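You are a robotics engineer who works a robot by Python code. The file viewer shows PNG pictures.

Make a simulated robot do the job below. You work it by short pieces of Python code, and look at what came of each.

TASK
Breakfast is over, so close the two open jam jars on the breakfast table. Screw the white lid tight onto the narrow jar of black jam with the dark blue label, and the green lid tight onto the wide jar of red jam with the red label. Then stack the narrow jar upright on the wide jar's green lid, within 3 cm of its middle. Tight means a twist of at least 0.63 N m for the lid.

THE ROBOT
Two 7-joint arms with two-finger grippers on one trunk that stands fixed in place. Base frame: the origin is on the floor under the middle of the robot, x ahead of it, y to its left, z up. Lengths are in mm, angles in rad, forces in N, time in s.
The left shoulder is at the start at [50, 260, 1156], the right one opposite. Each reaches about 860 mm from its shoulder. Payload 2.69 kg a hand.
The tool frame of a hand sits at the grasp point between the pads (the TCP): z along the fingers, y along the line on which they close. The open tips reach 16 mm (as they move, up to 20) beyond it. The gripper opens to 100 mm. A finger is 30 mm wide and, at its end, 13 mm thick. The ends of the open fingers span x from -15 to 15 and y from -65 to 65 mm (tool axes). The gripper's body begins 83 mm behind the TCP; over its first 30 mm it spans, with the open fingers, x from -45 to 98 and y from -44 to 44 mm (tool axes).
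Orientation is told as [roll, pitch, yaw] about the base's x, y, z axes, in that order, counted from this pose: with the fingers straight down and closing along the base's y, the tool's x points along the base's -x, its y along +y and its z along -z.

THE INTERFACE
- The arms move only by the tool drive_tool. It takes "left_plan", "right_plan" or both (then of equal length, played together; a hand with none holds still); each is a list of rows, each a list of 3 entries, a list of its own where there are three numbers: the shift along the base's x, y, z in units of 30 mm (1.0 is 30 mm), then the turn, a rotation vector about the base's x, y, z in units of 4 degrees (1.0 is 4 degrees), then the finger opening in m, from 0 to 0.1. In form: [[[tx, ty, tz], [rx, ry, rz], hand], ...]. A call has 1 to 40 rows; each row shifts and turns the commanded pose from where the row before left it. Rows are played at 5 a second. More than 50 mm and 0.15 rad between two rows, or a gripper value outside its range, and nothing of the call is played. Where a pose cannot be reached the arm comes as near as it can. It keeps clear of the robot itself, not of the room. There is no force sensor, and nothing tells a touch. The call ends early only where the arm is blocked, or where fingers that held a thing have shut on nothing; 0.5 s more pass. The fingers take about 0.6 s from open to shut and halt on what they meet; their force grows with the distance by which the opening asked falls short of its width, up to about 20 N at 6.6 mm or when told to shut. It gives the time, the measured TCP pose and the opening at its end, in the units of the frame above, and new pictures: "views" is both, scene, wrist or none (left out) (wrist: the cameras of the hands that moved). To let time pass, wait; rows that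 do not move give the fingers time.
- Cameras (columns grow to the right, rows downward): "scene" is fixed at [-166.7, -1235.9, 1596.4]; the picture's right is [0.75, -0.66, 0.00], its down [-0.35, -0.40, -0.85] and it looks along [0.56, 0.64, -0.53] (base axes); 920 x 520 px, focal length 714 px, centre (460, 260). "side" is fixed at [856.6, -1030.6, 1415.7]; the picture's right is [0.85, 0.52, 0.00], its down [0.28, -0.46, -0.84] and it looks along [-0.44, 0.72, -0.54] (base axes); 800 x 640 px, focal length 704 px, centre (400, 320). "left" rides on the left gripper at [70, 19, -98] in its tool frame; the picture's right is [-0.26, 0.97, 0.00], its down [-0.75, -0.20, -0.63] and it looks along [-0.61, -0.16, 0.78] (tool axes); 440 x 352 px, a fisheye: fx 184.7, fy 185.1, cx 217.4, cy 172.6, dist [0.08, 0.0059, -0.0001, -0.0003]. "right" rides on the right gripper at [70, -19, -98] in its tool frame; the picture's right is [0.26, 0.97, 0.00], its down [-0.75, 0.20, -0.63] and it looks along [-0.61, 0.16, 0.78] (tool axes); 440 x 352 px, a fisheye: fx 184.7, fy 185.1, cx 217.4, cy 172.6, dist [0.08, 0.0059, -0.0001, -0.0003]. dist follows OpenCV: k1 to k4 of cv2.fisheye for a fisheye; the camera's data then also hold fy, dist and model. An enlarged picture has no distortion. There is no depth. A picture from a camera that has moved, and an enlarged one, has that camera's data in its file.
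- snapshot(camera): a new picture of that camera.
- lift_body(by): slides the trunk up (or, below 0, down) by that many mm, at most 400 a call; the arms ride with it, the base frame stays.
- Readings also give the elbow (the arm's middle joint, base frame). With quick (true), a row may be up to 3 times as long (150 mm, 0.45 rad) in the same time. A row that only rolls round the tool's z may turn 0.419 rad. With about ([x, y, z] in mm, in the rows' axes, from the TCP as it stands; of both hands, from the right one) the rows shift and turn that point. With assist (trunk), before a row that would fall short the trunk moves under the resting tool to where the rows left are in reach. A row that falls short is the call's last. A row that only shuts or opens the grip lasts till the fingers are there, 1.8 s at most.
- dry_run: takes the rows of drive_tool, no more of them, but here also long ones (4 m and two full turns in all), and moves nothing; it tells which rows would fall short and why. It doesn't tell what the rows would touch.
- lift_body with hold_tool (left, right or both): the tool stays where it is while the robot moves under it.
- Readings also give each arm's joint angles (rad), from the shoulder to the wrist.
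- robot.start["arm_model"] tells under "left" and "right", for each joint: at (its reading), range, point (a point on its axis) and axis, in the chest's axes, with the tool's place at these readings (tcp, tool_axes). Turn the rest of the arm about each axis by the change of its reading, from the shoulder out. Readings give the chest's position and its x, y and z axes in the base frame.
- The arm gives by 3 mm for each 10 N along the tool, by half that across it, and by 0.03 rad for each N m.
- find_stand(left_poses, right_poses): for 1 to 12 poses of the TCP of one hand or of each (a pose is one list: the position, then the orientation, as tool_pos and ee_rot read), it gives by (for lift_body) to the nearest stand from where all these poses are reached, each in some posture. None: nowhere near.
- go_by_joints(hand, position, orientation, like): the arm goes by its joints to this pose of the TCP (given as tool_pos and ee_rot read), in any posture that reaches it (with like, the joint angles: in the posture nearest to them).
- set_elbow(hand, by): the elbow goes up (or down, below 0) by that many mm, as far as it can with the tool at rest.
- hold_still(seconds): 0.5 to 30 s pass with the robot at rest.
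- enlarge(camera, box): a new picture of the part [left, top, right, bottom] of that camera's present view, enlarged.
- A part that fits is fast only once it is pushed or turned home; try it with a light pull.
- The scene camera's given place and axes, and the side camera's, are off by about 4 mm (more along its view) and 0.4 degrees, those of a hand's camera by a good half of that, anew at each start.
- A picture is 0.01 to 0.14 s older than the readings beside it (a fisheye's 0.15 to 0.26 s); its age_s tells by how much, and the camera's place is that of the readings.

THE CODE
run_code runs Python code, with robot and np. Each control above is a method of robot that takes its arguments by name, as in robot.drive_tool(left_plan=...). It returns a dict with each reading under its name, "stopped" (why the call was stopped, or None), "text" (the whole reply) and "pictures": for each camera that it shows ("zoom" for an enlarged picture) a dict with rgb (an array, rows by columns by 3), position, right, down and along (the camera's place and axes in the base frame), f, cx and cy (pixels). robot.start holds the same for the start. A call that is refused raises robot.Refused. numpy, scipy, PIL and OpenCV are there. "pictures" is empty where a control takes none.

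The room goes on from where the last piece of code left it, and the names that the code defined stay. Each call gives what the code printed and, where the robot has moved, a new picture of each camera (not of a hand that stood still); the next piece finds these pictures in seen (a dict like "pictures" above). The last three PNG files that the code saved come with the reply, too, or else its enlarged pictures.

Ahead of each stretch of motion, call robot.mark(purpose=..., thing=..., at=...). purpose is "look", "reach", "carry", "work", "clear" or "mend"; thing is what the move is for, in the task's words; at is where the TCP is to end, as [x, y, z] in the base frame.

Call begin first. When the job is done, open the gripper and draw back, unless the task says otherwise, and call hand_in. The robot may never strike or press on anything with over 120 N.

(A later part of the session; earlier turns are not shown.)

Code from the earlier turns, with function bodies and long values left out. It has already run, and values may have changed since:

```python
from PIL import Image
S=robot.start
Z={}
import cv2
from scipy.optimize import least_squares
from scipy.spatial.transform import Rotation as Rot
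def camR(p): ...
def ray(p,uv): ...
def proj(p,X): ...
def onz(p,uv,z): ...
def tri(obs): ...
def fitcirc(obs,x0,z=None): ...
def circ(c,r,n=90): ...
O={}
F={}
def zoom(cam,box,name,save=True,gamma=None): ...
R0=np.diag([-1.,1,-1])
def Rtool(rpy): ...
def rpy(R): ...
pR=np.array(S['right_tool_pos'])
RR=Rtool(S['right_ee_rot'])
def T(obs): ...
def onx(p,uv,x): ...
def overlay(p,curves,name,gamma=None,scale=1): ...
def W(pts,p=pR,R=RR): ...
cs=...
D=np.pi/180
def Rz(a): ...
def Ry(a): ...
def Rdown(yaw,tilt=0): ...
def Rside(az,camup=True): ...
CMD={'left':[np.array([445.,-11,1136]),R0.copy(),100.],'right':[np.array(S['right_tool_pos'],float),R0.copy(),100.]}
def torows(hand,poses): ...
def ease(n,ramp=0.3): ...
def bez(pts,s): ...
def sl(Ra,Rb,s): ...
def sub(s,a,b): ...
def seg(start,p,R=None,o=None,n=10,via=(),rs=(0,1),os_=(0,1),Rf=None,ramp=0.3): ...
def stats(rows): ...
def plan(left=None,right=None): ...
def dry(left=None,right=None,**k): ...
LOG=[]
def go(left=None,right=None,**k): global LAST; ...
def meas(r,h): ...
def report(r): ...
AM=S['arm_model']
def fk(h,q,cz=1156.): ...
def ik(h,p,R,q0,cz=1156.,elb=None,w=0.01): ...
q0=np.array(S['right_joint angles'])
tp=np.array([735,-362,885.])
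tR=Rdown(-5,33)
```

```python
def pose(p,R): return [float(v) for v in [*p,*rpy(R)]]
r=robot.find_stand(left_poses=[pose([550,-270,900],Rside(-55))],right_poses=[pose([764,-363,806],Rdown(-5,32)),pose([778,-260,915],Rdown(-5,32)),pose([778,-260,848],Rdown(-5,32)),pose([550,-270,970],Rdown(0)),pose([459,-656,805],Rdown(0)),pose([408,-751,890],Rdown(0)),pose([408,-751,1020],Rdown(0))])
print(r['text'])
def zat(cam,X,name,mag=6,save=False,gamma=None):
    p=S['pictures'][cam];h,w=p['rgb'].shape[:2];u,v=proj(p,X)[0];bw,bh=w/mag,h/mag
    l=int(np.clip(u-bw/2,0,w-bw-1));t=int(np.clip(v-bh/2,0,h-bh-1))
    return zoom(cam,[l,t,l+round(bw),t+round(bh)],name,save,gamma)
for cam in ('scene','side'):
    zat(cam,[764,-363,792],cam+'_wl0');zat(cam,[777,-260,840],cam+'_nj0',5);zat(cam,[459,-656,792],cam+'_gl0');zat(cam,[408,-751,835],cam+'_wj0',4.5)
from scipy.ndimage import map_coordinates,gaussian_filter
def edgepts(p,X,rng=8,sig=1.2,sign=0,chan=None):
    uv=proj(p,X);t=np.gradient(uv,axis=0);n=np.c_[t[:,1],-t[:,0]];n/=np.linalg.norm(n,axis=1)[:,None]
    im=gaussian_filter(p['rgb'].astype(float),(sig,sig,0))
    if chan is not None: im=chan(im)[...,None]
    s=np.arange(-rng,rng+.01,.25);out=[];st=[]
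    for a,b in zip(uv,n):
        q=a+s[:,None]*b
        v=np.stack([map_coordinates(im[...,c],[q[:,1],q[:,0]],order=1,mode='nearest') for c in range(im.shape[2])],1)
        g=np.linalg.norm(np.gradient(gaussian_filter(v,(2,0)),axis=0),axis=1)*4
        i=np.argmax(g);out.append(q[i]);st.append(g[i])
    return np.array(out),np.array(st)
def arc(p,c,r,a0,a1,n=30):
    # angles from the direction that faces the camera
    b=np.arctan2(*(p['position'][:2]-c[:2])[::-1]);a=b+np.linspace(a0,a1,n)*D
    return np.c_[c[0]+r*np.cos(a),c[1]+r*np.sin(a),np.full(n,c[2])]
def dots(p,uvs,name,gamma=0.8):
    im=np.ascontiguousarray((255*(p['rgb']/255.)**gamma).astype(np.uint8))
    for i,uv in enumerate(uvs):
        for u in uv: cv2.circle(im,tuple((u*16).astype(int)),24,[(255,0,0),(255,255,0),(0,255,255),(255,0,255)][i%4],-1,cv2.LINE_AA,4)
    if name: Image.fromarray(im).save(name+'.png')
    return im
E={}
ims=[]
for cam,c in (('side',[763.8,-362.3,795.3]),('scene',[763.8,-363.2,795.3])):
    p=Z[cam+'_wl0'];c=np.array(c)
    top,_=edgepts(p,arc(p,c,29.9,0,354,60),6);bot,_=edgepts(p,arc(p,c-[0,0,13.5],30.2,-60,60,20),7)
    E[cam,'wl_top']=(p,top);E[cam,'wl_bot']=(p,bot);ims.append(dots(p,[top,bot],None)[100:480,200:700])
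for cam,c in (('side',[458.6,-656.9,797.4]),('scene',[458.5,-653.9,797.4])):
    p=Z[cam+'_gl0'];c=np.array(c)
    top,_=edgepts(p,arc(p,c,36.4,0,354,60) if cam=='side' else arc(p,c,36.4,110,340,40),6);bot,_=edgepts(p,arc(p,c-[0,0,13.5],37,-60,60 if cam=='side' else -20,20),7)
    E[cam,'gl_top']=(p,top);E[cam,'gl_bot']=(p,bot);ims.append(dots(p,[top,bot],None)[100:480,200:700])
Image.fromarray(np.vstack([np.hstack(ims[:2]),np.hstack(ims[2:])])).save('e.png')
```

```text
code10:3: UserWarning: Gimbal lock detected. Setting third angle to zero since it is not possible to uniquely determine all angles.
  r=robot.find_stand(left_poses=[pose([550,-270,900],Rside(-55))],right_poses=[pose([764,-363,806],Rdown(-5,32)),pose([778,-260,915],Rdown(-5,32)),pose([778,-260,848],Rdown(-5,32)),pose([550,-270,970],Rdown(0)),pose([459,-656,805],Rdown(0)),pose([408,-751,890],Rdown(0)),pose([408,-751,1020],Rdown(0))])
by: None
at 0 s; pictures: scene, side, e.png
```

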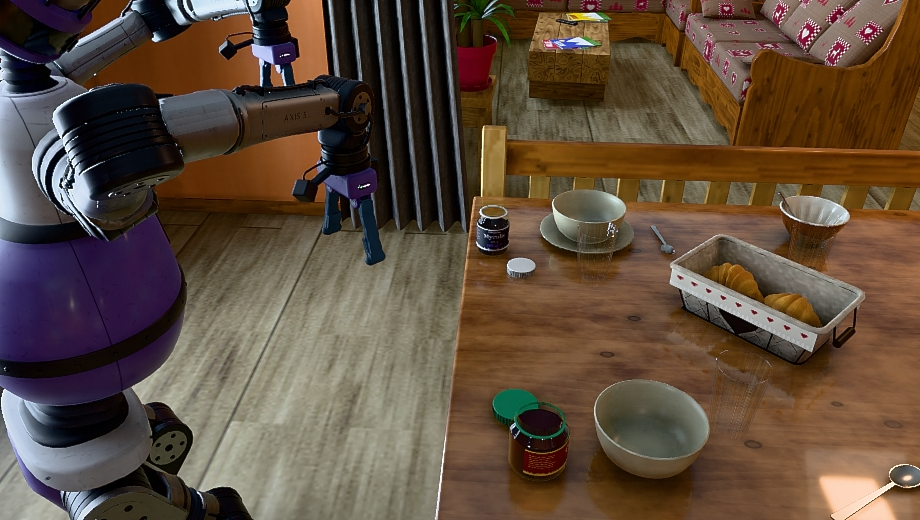

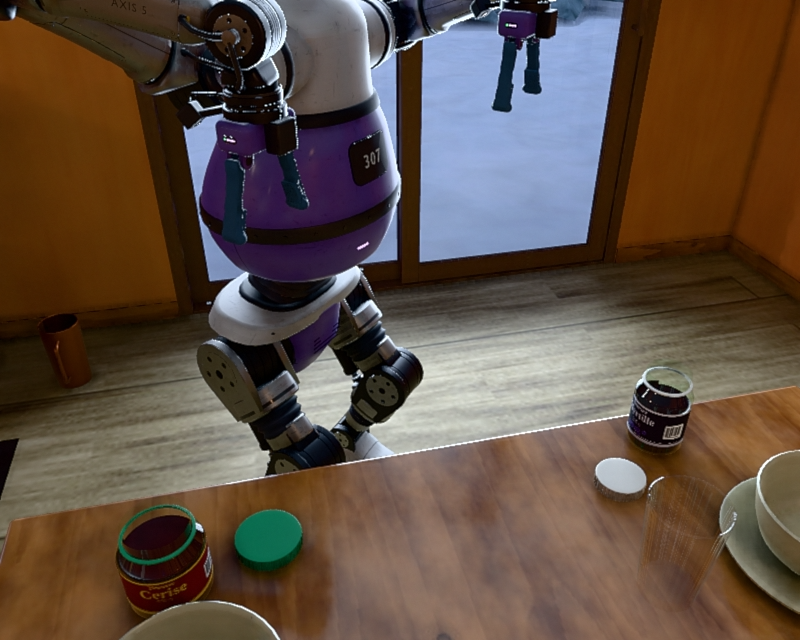

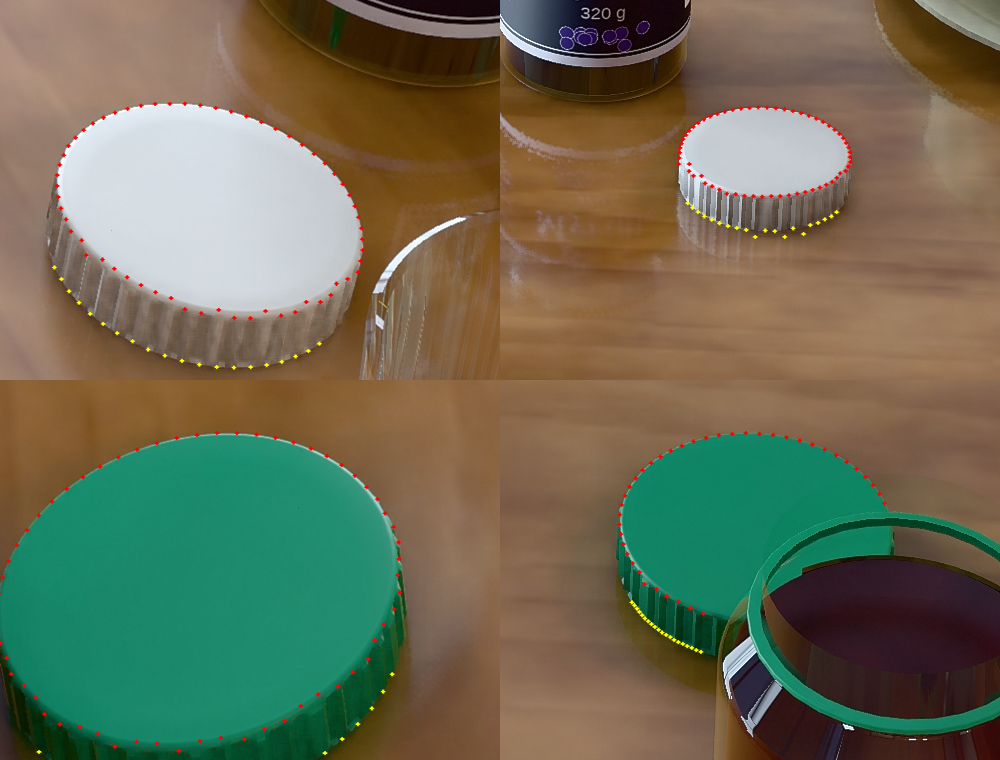

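```python
import warnings;warnings.filterwarnings('ignore')
def fs(l=None,r=None):
    kw={}
    if l:kw['left_poses']=[pose(*a) for a in l]
    if r:kw['right_poses']=[pose(*a) for a in r]
    return robot.find_stand(**kw)['text']
print('L',fs(l=[([550,-270,900],Rside(-55))]))
for p,R in [([764,-363,806],Rdown(-5,32)),([778,-260,915],Rdown(-5,32)),([778,-260,848],Rdown(-5,32)),([550,-270,970],Rdown(0)),([459,-656,805],Rdown(0)),([408,-751,890],Rdown(0)),([408,-751,1020],Rdown(0))]:
    print(p,fs(r=[(p,R)]))
for t in (26,28,30,34,36,40,45):
    print(t,fs(r=[([764,-363,806],Rdown(-5,t)),([778,-260,915],Rdown(-5,t))]))
```

```text
L by: -200.0
[764, -363, 806] by: -100.0
[778, -260, 915] by: None
[778, -260, 848] by: None
[550, -270, 970] by: 0.0
[459, -656, 805] by: -100.0
[408, -751, 890] by: 0.0
[408, -751, 1020] by: 0.0
26 by: None
28 by: None
30 by: None
34 by: -100.0
36 by: -100.0
40 by: -100.0
45 by: -100.0
at 0 s; pictures: scene, side
```

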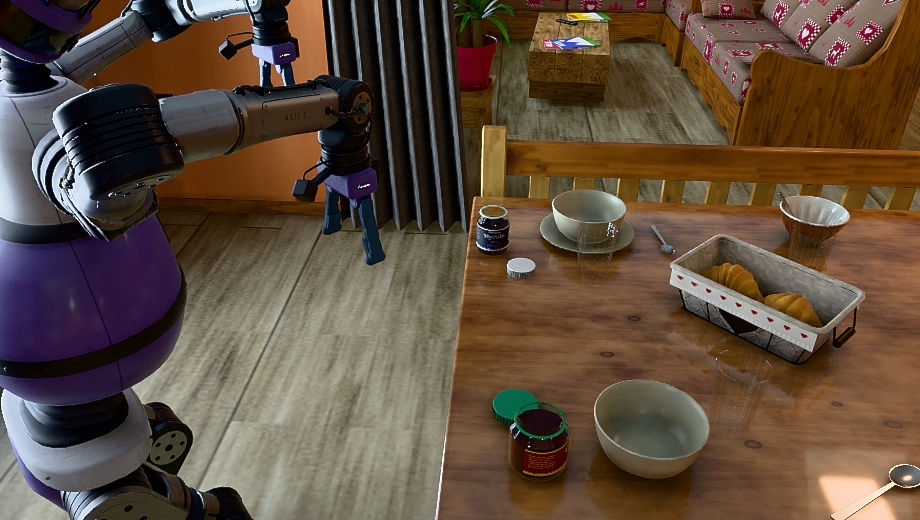

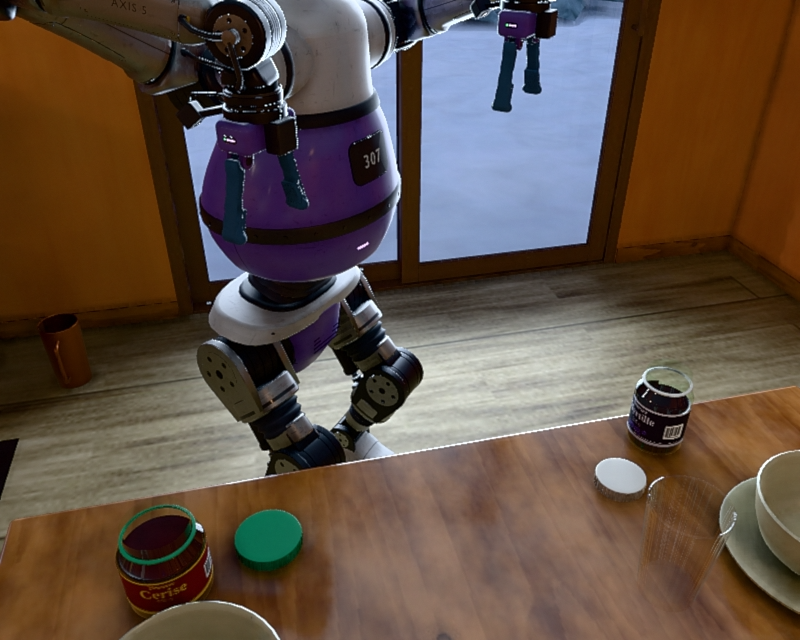

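```python
for t in (26,29,32,34):
    b=seg(CMD['left'],[764,363,906],Rdown(5,t),n=20);b+=seg(b[-1],[778,260,1030],n=5);b+=seg(b[-1],[778,260,948],n=3)
    print(t);dry(left=b)
tp=np.array([745,-362,975.]);tR=Rdown(-4,33)
q,e=ik('right',tp,tR,np.array([1.45,0.6,-1.5,0.8,1.3,-0.9,0.5]));print(q,e);qlike=q
for s in np.linspace(0,1,9):
    P,Q,pts=fk('right',q0+(q-q0)*s);print('    ',P,Q[:,2],pts[3])
for k in ('wl','gl'):
    for cam in ('side','scene'):
        f0=F['white' if k=='wl' else 'green']
        a,e=fitcirc([E[cam,k+'_top']],f0,z=f0[2]);p,uv=E[cam,k+'_bot']
        h=least_squares(lambda z:np.linalg.norm(onz(p,uv,z[0])[:,:2]-a[:2],axis=1)-a[3]-0.6,[782],loss='soft_l1',f_scale=.3).x
        print(k,cam,a,e,a[2]-h)
```

```text
26
left (28, np.float64(40.5), np.float64(0.029))
every row is in reach
29
left (28, np.float64(40.5), np.float64(0.033))
every row is in reach
32
left (28, np.float64(40.5), np.float64(0.036))
every row is in reach
34
left (28, np.float64(40.5), np.float64(0.038))
every row is in reach
[ 1.54  0.65 -1.53  0.99  1.28 -1.05  0.48] 7.318917155310508e-05
     [ 314.04 -446.79 1073.68] [ 0.  0. -1.] [  10.98 -536.86 1332.33]
     [ 356.35 -486.14 1056.3 ] [ 0.15  0.11 -0.98] [  10.57 -566.9  1272.29]
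     [ 400.78 -513.32 1025.4 ] [ 0.26  0.19 -0.95] [  29.09 -584.86 1213.37]
     [ 451.08 -521.81  987.33] [ 0.32  0.24 -0.92] [  64.81 -590.16 1162.11]
     [ 507.58 -510.17  951.16] [ 0.36  0.25 -0.9 ] [ 113.85 -582.75 1124.04]
     [ 568.   -481.87  925.67] [ 0.38  0.24 -0.89] [ 170.74 -563.1  1102.95]
     [ 629.31 -443.5   917.74] [ 0.41  0.19 -0.89] [ 229.15 -532.2  1100.52]
     [ 689.05 -402.03  932.64] [ 0.46  0.09 -0.88] [ 282.64 -491.42 1116.16]
     [ 745. -362.  975.] [ 0.54 -0.04 -0.84] [ 325.46 -442.5  1147.15]
wl side [ 763.82 -362.23  795.34   29.81] 0.5096475224538302 [13.84]
wl scene [ 763.87 -362.99  795.34   29.62] 0.5868296838408049 [13.67]
gl side [ 458.67 -656.77  797.39   36.44] 0.4592544362941716 [13.82]
gl scene [ 458.2  -653.95  797.39   36.44] 0.2323732877399425 [12.86]
at 0 s; pictures: scene, side
```

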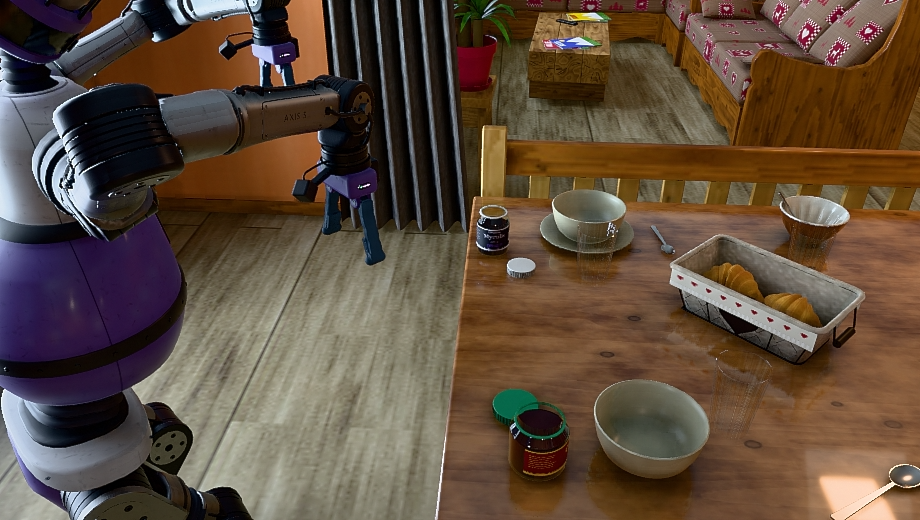

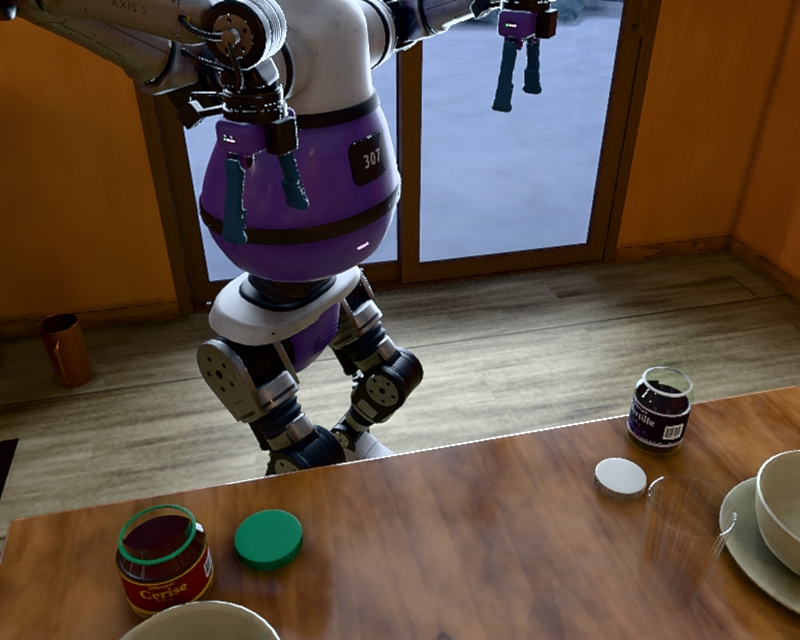

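```python
tp=np.array([722,-372,962.]);tR=Rdown(-4,29)
q,e=ik('right',tp,tR,np.array([1.3,0.65,-1.35,1.0,1.15,-1.1,0.5]));print(q,e)
path=np.array([fk('right',q0+(q-q0)*s)[0] for s in np.linspace(0,1,21)]);print(path[:,2].min(),fk('right',q)[2][3])
assert path[:,2].min()>tp[2]-48
robot.mark(purpose='reach',thing='white lid',at=[722,-372,862])
r=robot.go_by_joints(hand='right',position=tp.tolist(),orientation=rpy(tR).tolist(),like=q.tolist())
CMD['right']=[tp.copy(),tR.copy(),100.];report(r)
if r['stopped'] is None and np.linalg.norm(np.array(r['right_tool_pos'])-tp)<5:
    r=robot.lift_body(by=-100)
    for h in CMD: CMD[h][0]=CMD[h][0]-[0,0,100]
    report(r);LAST=r
```

```text
[ 1.42  0.68 -1.31  1.05  1.18 -1.19  0.45] 2.9581503622725175e-05
927.8074175199779 [ 315.5  -453.61 1120.11]
t 3.5 stopped None chest [-0.0, -0.1, 1154.9]
left [ 445.   -11.3 1136.1] dp [ 0.  -0.3  0.1] drot(mrad) [-1. -1.  1.] open 100.0 q [1.902, 0.148, -1.431, 1.449, -1.26, 1.789, -1.784] elb [361.6, 289.0, 1265.4]
right [ 722.5 -371.5  962.3] dp [0.5 0.5 0.3] drot(mrad) [-0.65  3.2  -3.67] open 99.9 q [1.386, 0.674, -1.244, 1.045, 1.131, -1.216, 0.436] elb [315.5, -449.4, 1114.6]
t 5.2 stopped None chest [-0.2, -0.3, 1056.2]
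left [ 444.6  -11.4 1036.7] dp [-0.4 -0.4  0.7] drot(mrad) [-1. -1.  1.] open 100.0 q [1.902, 0.147, -1.431, 1.447, -1.26, 1.791, -1.784] elb [359.1, 288.4, 1166.0]
right [ 721.2 -371.3  863.2] dp [-0.8  0.7  1.2] drot(mrad) [ 0.01  0.15 -3.19] open 99.9 q [1.391, 0.677, -1.253, 1.049, 1.138, -1.213, 0.44] elb [317.0, -451.5, 1012.9]
at 5 s; pictures: scene, right, left, side
```

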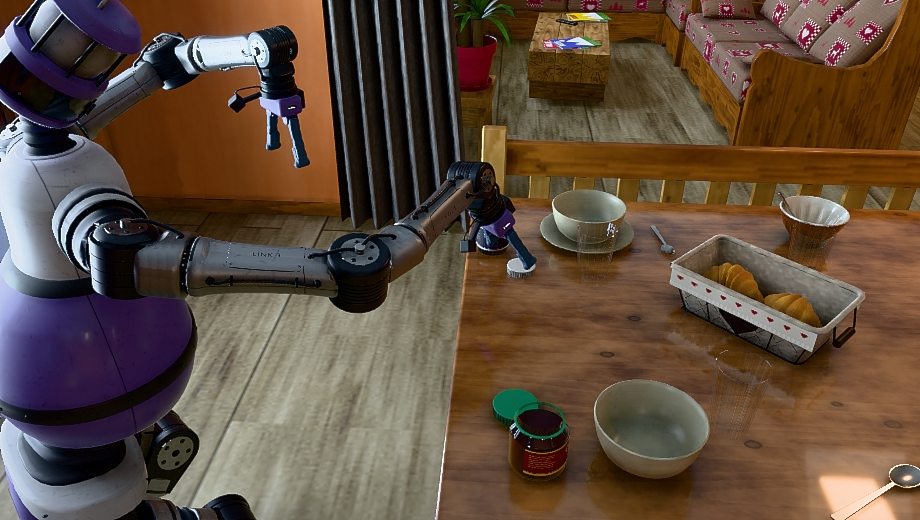

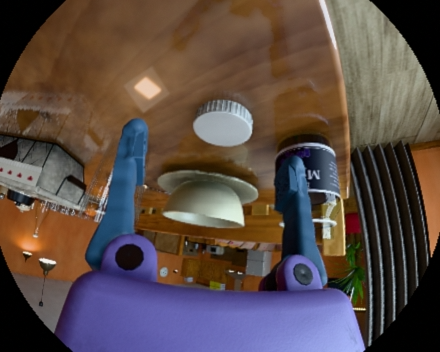

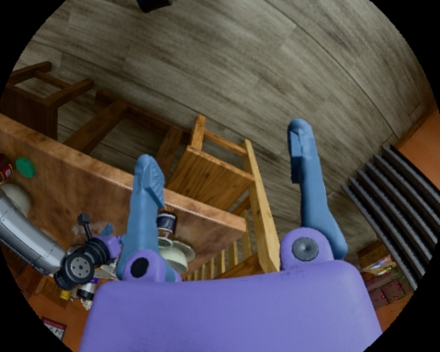

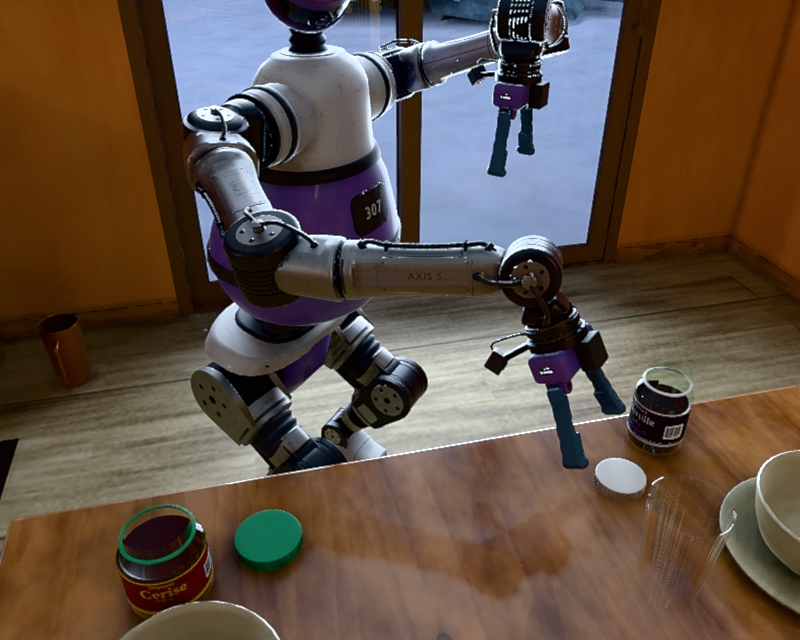

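```python
p1,R1=meas(LAST,'right');ST1=LAST;seen1=dict(seen)
zat('side',p1+R1@[0,0,-45],'sd1',4.5,True,0.6)
zat('scene',p1+R1@[0,0,-45],'sc1',5.5,True,0.6)
zoom('right',[120,70,350,250],'r1');zoom('right',[180,80,270,160],'r1l',False)
pl1,Rl1=meas(LAST,'left')
zat('side',pl1+Rl1@[0,0,-45],'sdl1',5,False);zat('scene',pl1+Rl1@[0,0,-45],'scl1',5.5,False)
overlay(Z['r1'],[circ(F['white'],29.8),circ(F['white']-[0,0,13.8,0],30.4),circ(F['narrow_rim'],29),circ([777.4,-260,782],35.3)],'r1',0.7,2)
```

```text
at 5 s; pictures: sd1.png, sc1.png, r1.png
```

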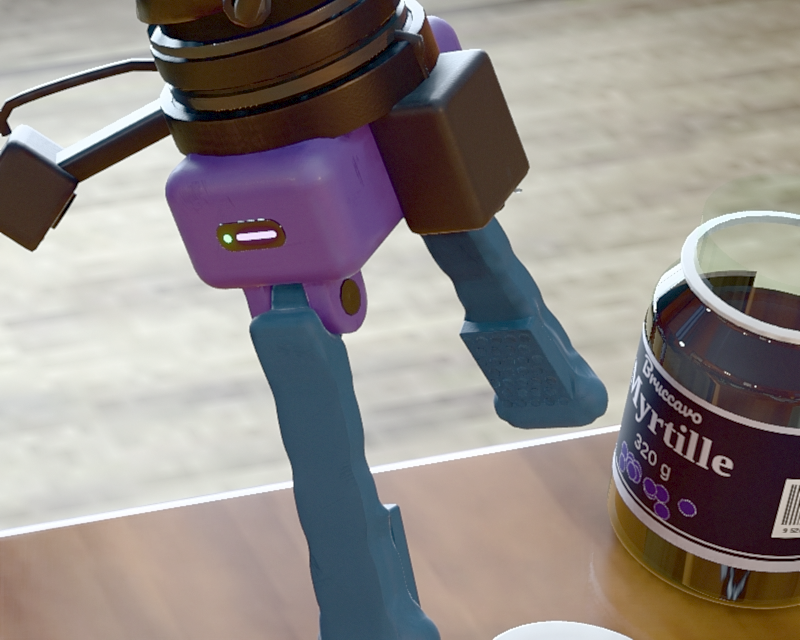

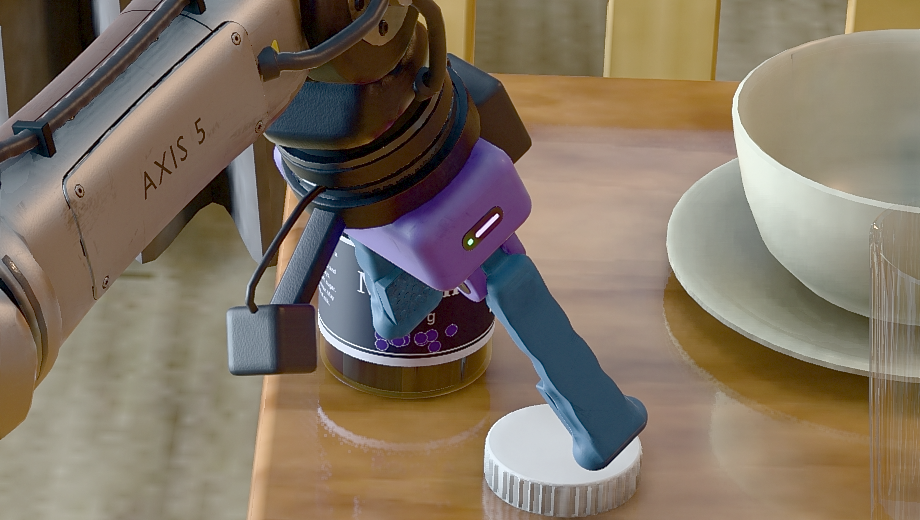

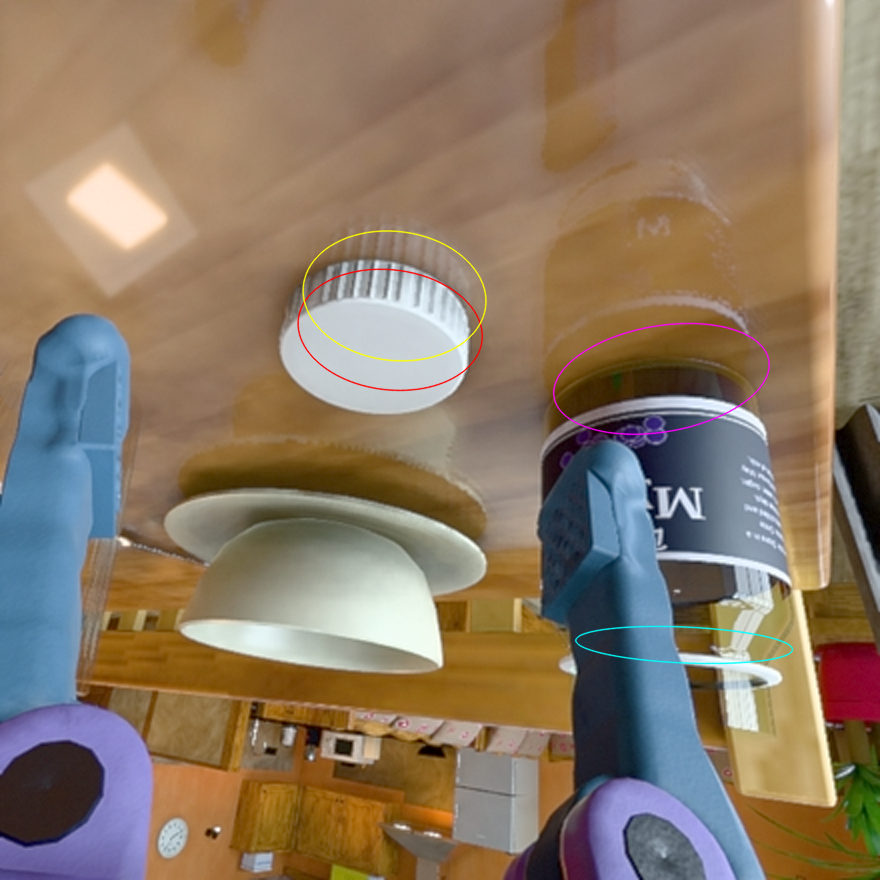

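```python
pl0,Rl0=meas(S,'left')
def led(p,P,R,win=45):
    u,v=proj(p,P+R@[8,-43,-95])[0].astype(int);im=p['rgb'].astype(float)
    g=gaussian_filter(im[...,1]-0.5*im[...,0]-0.3*im[...,2],2.0)
    t,l=max(v-win,0),max(u-win,0);w=g[t:v+win,l:u+win];j,i=np.unravel_index(np.argmax(w),w.shape)
    yy,xx=np.mgrid[:w.shape[0],:w.shape[1]];m=np.clip(w-0.6*w.max(),0,None)*((yy-j)**2+(xx-i)**2<64)
    return np.array([l+(m*xx).sum()/m.sum(),t+(m*yy).sum()/m.sum()])
TO=[]  # tool observations: cam,pic,P,R,feature,signs,uv,sigma
for cam,n,P,R in [('side','c',pR,RR),('scene','sc_rf',pR,RR),('side','sd_lf',pl0,Rl0),('side','sd1',p1,R1),('scene','sc1',p1,R1),('side','sdl1',pl1,Rl1),('scene','scl1',pl1,Rl1)]:
    uv=led(Z[n],P,R);print(n,uv,uv-proj(Z[n],P+R@[8,-43,-95])[0]);TO.append((cam,Z[n],P,R,'led',(1,1),uv,0.5))
Image.fromarray((255*(Z['scl1']['rgb']/255.)**.6).astype(np.uint8)).save('scl1.png')
zoom('right',[95,105,185,195],'rfa',False);zoom('right',[250,140,340,230],'rfb',False);zoom('right',[90,220,170,300],'rpa',False);zoom('right',[260,235,340,315],'rpb',False)
im=np.vstack([np.hstack([Z['rfa']['rgb'],Z['rfb']['rgb']]),np.hstack([Z['rpa']['rgb'],Z['rpb']['rgb']])]);print(im.shape)
Image.fromarray((255*(im/255.)**.6).astype(np.uint8)).save('rf.png')
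```

```text
c [174.    96.42] [-2.47  0.76]
sc_rf [523.03  43.65] [-2.33 -2.73]
sd_lf [343.26  61.51] [-0.03 -4.29]
sd1 [227.29 238.18] [-5.79 -1.45]
sc1 [469.96 241.63] [-6.27  4.42]
sdl1 [336.76 184.76] [ 0.81 -3.3 ]
scl1 [490.35 166.52] [2.   1.19]
(880, 880, 3)
at 5 s; pictures: scl1.png, rf.png
```

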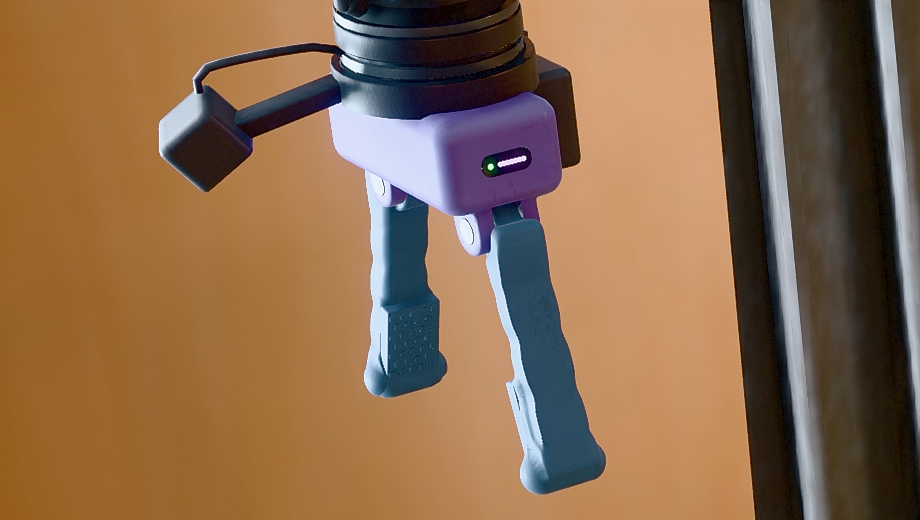

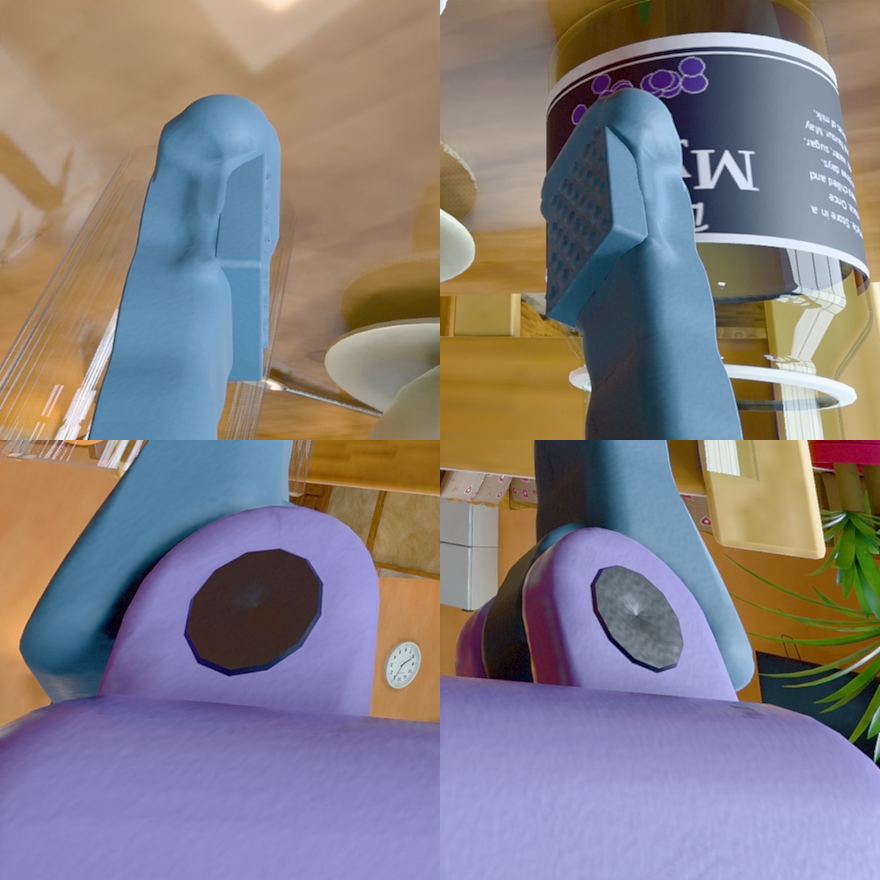

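```python
def addT(cam,n,P,R,lst,sig=1.5):
    for f,s,uv in lst: TO.append((cam,Z[n],P,R,f,s,np.array(uv,float),sig))
TO=TO[:7]
addT('right','rfa',p1,R1,[('pad',(1,-1),(261,262)),('pad',(-1,-1),(262,380)),('padb',(1,-1),(263,154))],2)
addT('right','rfb',p1,R1,[('pad',(1,1),(172,228)),('pad',(-1,1),(110,317)),('padb',(1,1),(166,127))],2)
addT('right','rpa',p1,R1,[('piv',(1,-1),(255,169))],2);addT('right','rpb',p1,R1,[('piv',(1,1),(197,177))],2)
addT('side','c',pR,RR,[('pad',(1,1),(457,310)),('pad',(-1,1),(523,323)),('pad',(-1,-1),(284,451)),('piv',(-1,-1),(293,208))]+[('tip',(1,-1),u) for u in [(240,625),(200,616),(275,615),(284,595),(161,575)]]+[('tip',(1,1),u) for u in [(555,449),(592,415),(520,442)]],2)
addT('scene','sc_rf',pR,RR,[('pad',(1,1),(340,210)),('pad',(-1,1),(408,187)),('pad',(1,-1),(531,337)),('piv',(1,-1),(481,129)),('piv',(1,1),(338,42)),('padb',(1,1),(334,290))]+[('tip',(1,-1),u) for u in [(580,492),(620,480),(664,435),(547,462)]]+[('tip',(1,1),u) for u in [(330,318),(370,307),(412,268),(300,290)]],2)
addT('side','sd1',p1,R1,[('pad',(1,1),(461,334)),('pad',(-1,1),(529,331)),('pad',(-1,-1),(399,506)),('piv',(-1,-1),(350,297))]+[('tip',(1,1),u) for u in [(530,428),(590,424),(607,400)]],2)
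addT('scene','sc1',p1,R1,[('pad',(1,-1),(537,386))]+[('tip',(1,-1),u) for u in [(595,470),(647,412),(625,447),(573,447)]],2)
addT('side','sd_lf',pl0,Rl0,[('pad',(1,1),(446,336)),('pad',(-1,1),(522,343)),('pad',(-1,-1),(384,419)),('piv',(-1,-1),(430,177))],2)
addT('scene','scl1',pl1,Rl1,[('pad',(1,1),(388,312)),('pad',(-1,1),(439,301)),('pad',(1,-1),(506,384)),('piv',(1,-1),(466,231)),('piv',(1,1),(378,185))]+[('tip',(1,-1),u) for u in [(540,493),(575,486),(605,460),(520,472)]]+[('tip',(1,1),u) for u in [(385,397),(364,378),(447,367)]],2)
TO=[t[:7]+(max(t[7],1.0),) for t in TO]
# white lid in the hand camera
pz=Z['r1'];uv0=np.array([(280,345),(310,310),(370,297),(440,318),(468,362),(440,403),(385,414),(310,390)])/2.
c,e=fitcirc([(pz,uv0)],F['white'],z=802);print(c,e)
top,_=edgepts(Z['r1l'],arc(Z['r1l'],c[:3],c[3],0,354,60),6);E['right','wl_top']=(Z['r1l'],top)
dots(Z['r1l'],[top],'d')
CO=[(cam,E[cam,k][0],k,E[cam,k][1]) for cam,k in E if k.endswith('top')]
CAMS=['scene','side','right','left']
CC={c:np.zeros(6) for c in CAMS}
def cor(cam,p,x=None):
    x=CC[cam] if x is None else x;M=camR(p);U,_,Vt=np.linalg.svd(M);M=U@Vt
    N=Rot.from_rotvec(x[:3]*D).as_matrix()@M;q=dict(p);q['right'],q['down'],q['along']=N;q['position']=p['position']+M.T@x[3:];return q
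PAR={'led':[8,-43,-95],'pad':[10.5,45,-18],'padb':[10.5,52,8],'piv':[17,28,-78],'tip':[8,58,9,7],'wl_top':list(F['white']),'gl_top':list(F['green'])}
def segray(o,d,a,b):
    A=np.cross(a-o,d);B=np.cross(b-a,d);t=np.clip(-A@B/(B@B),0,1);return np.linalg.norm(A+t*B)
def cres(p,uv,q):
    X=onz(p,uv,q[2]);v=X[:,:2]-q[:2];rr=np.linalg.norm(v,axis=1);v=v/rr[:,None]
    d=ray(p,uv);t=np.c_[-v[:,1],v[:,0],0*rr];n=np.cross(t,d);n/=np.linalg.norm(n,axis=1)[:,None]
    return (rr-q[3])*np.abs(n[:,0]*v[:,0]+n[:,1]*v[:,1])
def bundle(tipw=1/0.7,verbose=True):
    keys=list(PAR);x0=np.concatenate([CC[c] for c in CAMS]+[PAR[k] for k in keys])
    def un(x):
        C={c:x[6*i:6*i+6] for i,c in enumerate(CAMS)};P={};j=24
        for k in keys:P[k]=x[j:j+len(PAR[k])];j+=len(PAR[k])
        return C,P
    def res(x,show=False):
        C,P=un(x);r=[]
        for c in CAMS:
            s=1 if c in('scene','side') else .55;r+=list(C[c]/(s*np.array([.3,.3,.3,3,3,5])))
        cache={}
        for cam,p,Pp,R,f,s,uv,sig in TO:
            if id(p) not in cache: cache[id(p)]=cor(cam,p,C[cam])
            q=cache[id(p)];v=P[f]
            if f=='tip':
                e=[(segray(q['position'],ray(q,uv)[0],Pp+R@[v[0],v[1]*s[1],v[2]],Pp+R@[-v[0],v[1]*s[1],v[2]])-v[3])/.7]
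            else: e=(proj(q,Pp+R@[v[0]*s[0],v[1]*s[1],v[2]])[0]-uv)/sig
            if show and np.max(np.abs(e))>1.5:print(cam,f,s,np.array(e))
            r+=list(e)
        for cam,p,k,uv in CO:
            e=cres(cor(cam,p,C[cam]),uv,P[k]);r+=list(e/.7)
            if show:print(cam,k,e.mean().round(2),e.std().round(2))
        r.append((P['tip'][2]+P['tip'][3]-16)*tipw);r.append((P['wl_top'][2]-P['gl_top'][2])/.5)
        return np.array(r)
    s=least_squares(res,x0,loss='soft_l1');C,P=un(s.x);sd=np.sqrt(np.diag(np.linalg.inv(s.jac.T@s.jac)));Cs,Ps=un(sd)
    if verbose:
        res(s.x,True)
        for c in C:print(c,C[c])
        for k in P:print(k,P[k],'+-',Ps[k])
    return C,P
C,P=bundle(0.01);C,P=bundle()
```

```text
[ 770.04 -365.32  802.     30.97] 0.39764168405344197
right pad (1, -1) [-0.3   1.67]
side pad (-1, 1) [-0.76  1.81]
side wl_top -0.09 0.4
scene wl_top -0.04 0.45
side gl_top -0.06 0.39
scene gl_top 0.08 0.19
right wl_top 0.15 0.42
scene [-0.17  0.07  0.11  4.35 -0.13 -4.29]
side [ 0.03 -0.04 -0.07 -0.93 -3.83 -1.3 ]
right [-0.32 -0.03  0.    0.03 -1.69 -0.8 ]
left [ 0. -0.  0. -0. -0. -0.]
led [  6.74 -44.98 -99.68] +- [0.18 0.33 1.24]
pad [ 10.28  43.2  -20.31] +- [0.15 0.2  1.28]
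padb [10.35 51.43  6.83] +- [0.57 0.55 1.61]
piv [ 11.93  31.89 -73.92] +- [0.27 0.24 1.24]
tip [ 7.93 57.58  9.5   8.02] +- [0.77 0.29 1.46 0.68]
wl_top [ 763.85 -366.91  803.     29.72] +- [0.73 0.26 1.19 0.09]
gl_top [ 459.31 -657.84  803.54   36.38] +- [0.59 0.44 1.42 0.11]
right pad (1, -1) [-0.33  1.72]
side pad (-1, 1) [-0.74  1.87]
side wl_top -0.08 0.4
scene wl_top -0.05 0.44
side gl_top -0.05 0.39
scene gl_top 0.07 0.19
right wl_top 0.15 0.42
scene [-0.16  0.09  0.06  4.64 -1.13 -4.01]
side [-0.01 -0.07 -0.1  -1.6  -4.21 -1.05]
right [-0.33 -0.03  0.    0.02 -1.   -1.6 ]
left [ 0. -0. -0.  0.  0.  0.]
led [   6.7   -45.03 -100.73] +- [0.18 0.33 0.7 ]
pad [ 10.27  43.19 -21.39] +- [0.15 0.19 0.72]
padb [10.39 51.38  5.68] +- [0.57 0.55 1.16]
piv [ 11.89  31.89 -74.96] +- [0.26 0.23 0.71]
tip [ 7.99 57.57  8.38  7.97] +- [0.77 0.29 0.95 0.67]
wl_top [ 763.26 -366.87  803.99   29.7 ] +- [0.46 0.26 0.7  0.09]
gl_top [ 458.86 -657.57  804.73   36.34] +- [0.39 0.35 0.84 0.11]
at 5 s; pictures: d.png
```

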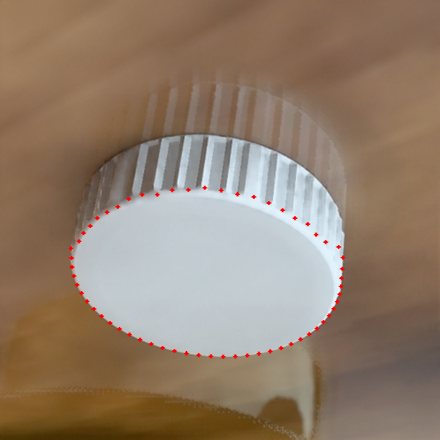

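```python
CC.update(C);PAR.update({k:list(v) for k,v in P.items()})
def ringfit(pics,c0,r0,h0=2.,rng=6,name=None,arcs=None,iters=2):
    q=np.array([*c0,r0,h0],float)
    for it in range(iters):
        ob=[]
        for i,p in enumerate(pics):
            fa,na=(arcs[i] if arcs else ([(95,265)],[(-85,85)]))
            f=[edgepts(p,arc(p,q[:3],q[3],a,b,max(4,int((b-a)/6))),rng if it==0 else 3.5)[0] for a,b in fa]
            n=[edgepts(p,arc(p,q[:3]-[0,0,q[4]],q[3],a,b,max(4,int((b-a)/6))),rng if it==0 else 3.5)[0] for a,b in na]
            ob.append((p,np.vstack(f) if f else np.zeros((0,2)),np.vstack(n) if n else np.zeros((0,2))))
        s=least_squares(lambda q:np.concatenate([np.r_[cres(p,f,q[:4]) if len(f) else [],cres(p,n,q[:4]-[0,0,q[4],0]) if len(n) else []] for p,f,n in ob]),q,loss='cauchy',f_scale=.3);q=s.x
    if name:
        ims=[dots(p,[f,n],None) for p,f,n in ob];H=max(i.shape[0] for i in ims)
        Image.fromarray(np.hstack([np.pad(i,((0,H-i.shape[0]),(0,0),(0,0))) for i in ims])).save(name+'.png')
    return q,np.median(np.abs(s.fun))
for k,n in (('narrow_rim','nj0'),('wide_rim','wj0')):
    o=[(cor(c,p),uv) for c,(p,uv) in zip(('side','scene'),O[k])];f,e=fitcirc(o,F[k]);print(k,f,e)
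    q,e=ringfit([cor('side',Z['side_'+n]),cor('scene',Z['scene_'+n])],f[:3]-[0,0,.3],f[3]+.3,2,4,n);print(q,e);F[n]=q
for k in ('glass1','bowl1'):
    F[k],e=fitcirc([(cor(c,p),uv) for c,(p,uv) in zip(('side','scene'),O[k])],F[k]);print(k,F[k],e)
q=F['nj0'];overlay(cor('side',Z['a']),[circ(q[:3]+[0,0,13.5],27),circ([q[0],q[1],790],35.3),circ([q[0],q[1],790+70],35.3)],'a',0.9)
```

```text
narrow_rim [ 777.16 -264.34  885.56   28.93] 0.6233423619480094
[ 777.34 -263.71  884.82   29.57    1.6 ] 0.09189899263231932
wide_rim [ 408.83 -753.08  874.62   35.51] 0.5752826254116774
[ 408.65 -753.31  873.4    36.48    0.84] 0.1713974927114415
glass1 [ 847.74 -488.12  912.21   39.33] 0.5276430696279221
bowl1 [ 542.06 -848.16  863.43   81.12] 0.5439418247454607
at 5 s; pictures: nj0.png, wj0.png, a.png
```

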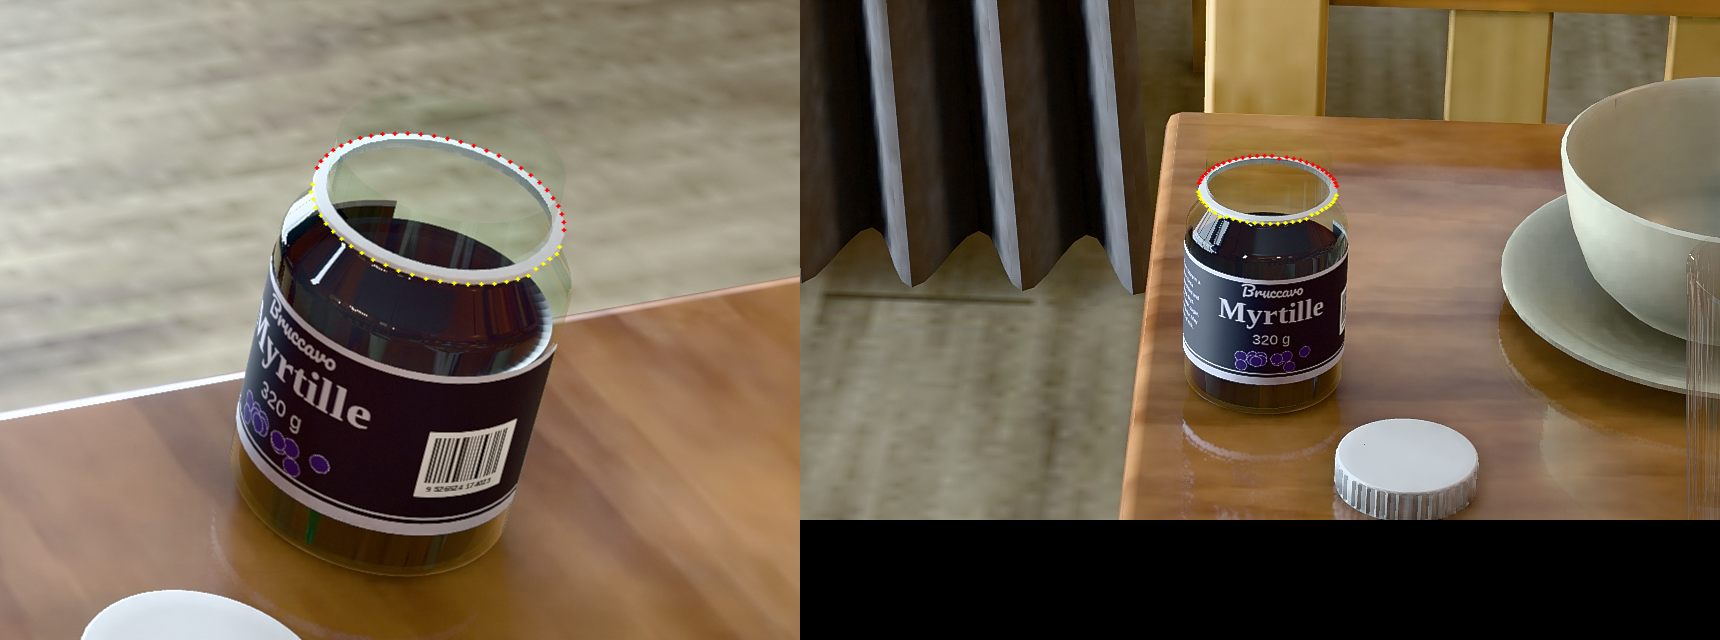

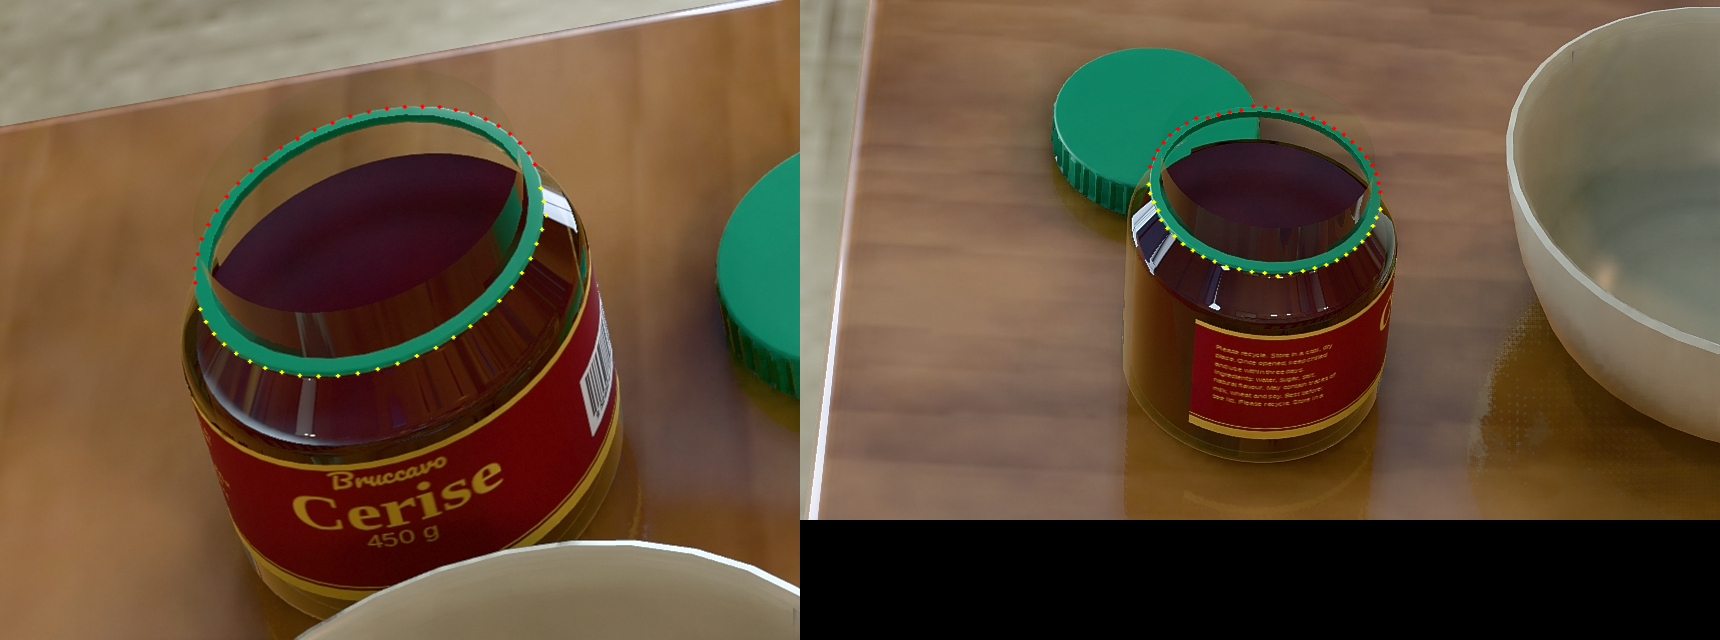

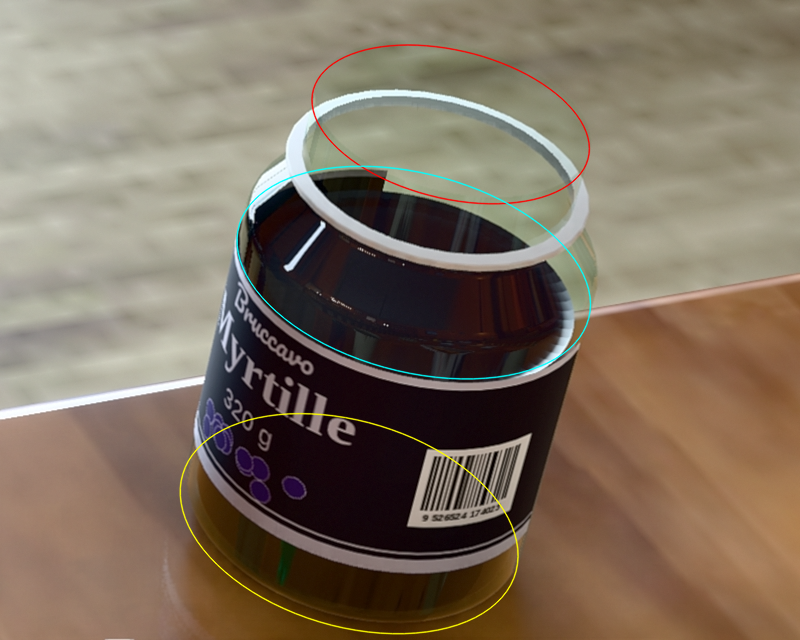

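```python
CMD['right'][0]=np.array([721.8,-371.8,862.4])
g=np.array([762.0,-366.8,814.2])
robot.mark(purpose='reach',thing='white lid',at=g.tolist())
r=go(right=seg(CMD['right'],g,o=78,n=6,via=[[755,-368,850]],os_=(0,.3)))
p2,R2=meas(r,'right')
zat('side',[763,-367,810],'sd2',5,True,0.7);zat('scene',[763,-367,810],'sc2',6,True,0.7)
zoom('right',[120,70,320,230],'r2',False)
wl=np.array(PAR['wl_top'])
overlay(cor('right',Z['r2']),[circ(wl,29.7),circ(wl-[0,0,13.8,0],30.4)],'r2',0.7,2)
```

```text
right (6, np.float64(13.6), np.float64(0.0))
t 6.8 stopped None chest [-0.0, -0.4, 1056.2]
left [ 444.9  -11.3 1036.2] dp [-0.1 -0.3  0.2] drot(mrad) [-1. -1.  1.] open 100.0 q [1.902, 0.148, -1.431, 1.447, -1.262, 1.791, -1.784] elb [359.1, 288.4, 1166.0]
right [ 761.5 -365.9  813.4] dp [-0.5  0.9 -0.8] drot(mrad) [ 1.1   3.08 -1.7 ] open 78.1 q [1.356, 0.49, -1.241, 0.703, 1.136, -1.086, 0.291] elb [343.0, -398.3, 1000.3]
at 7 s; pictures: scene, right, side, sd2.png, sc2.png, r2.png
```

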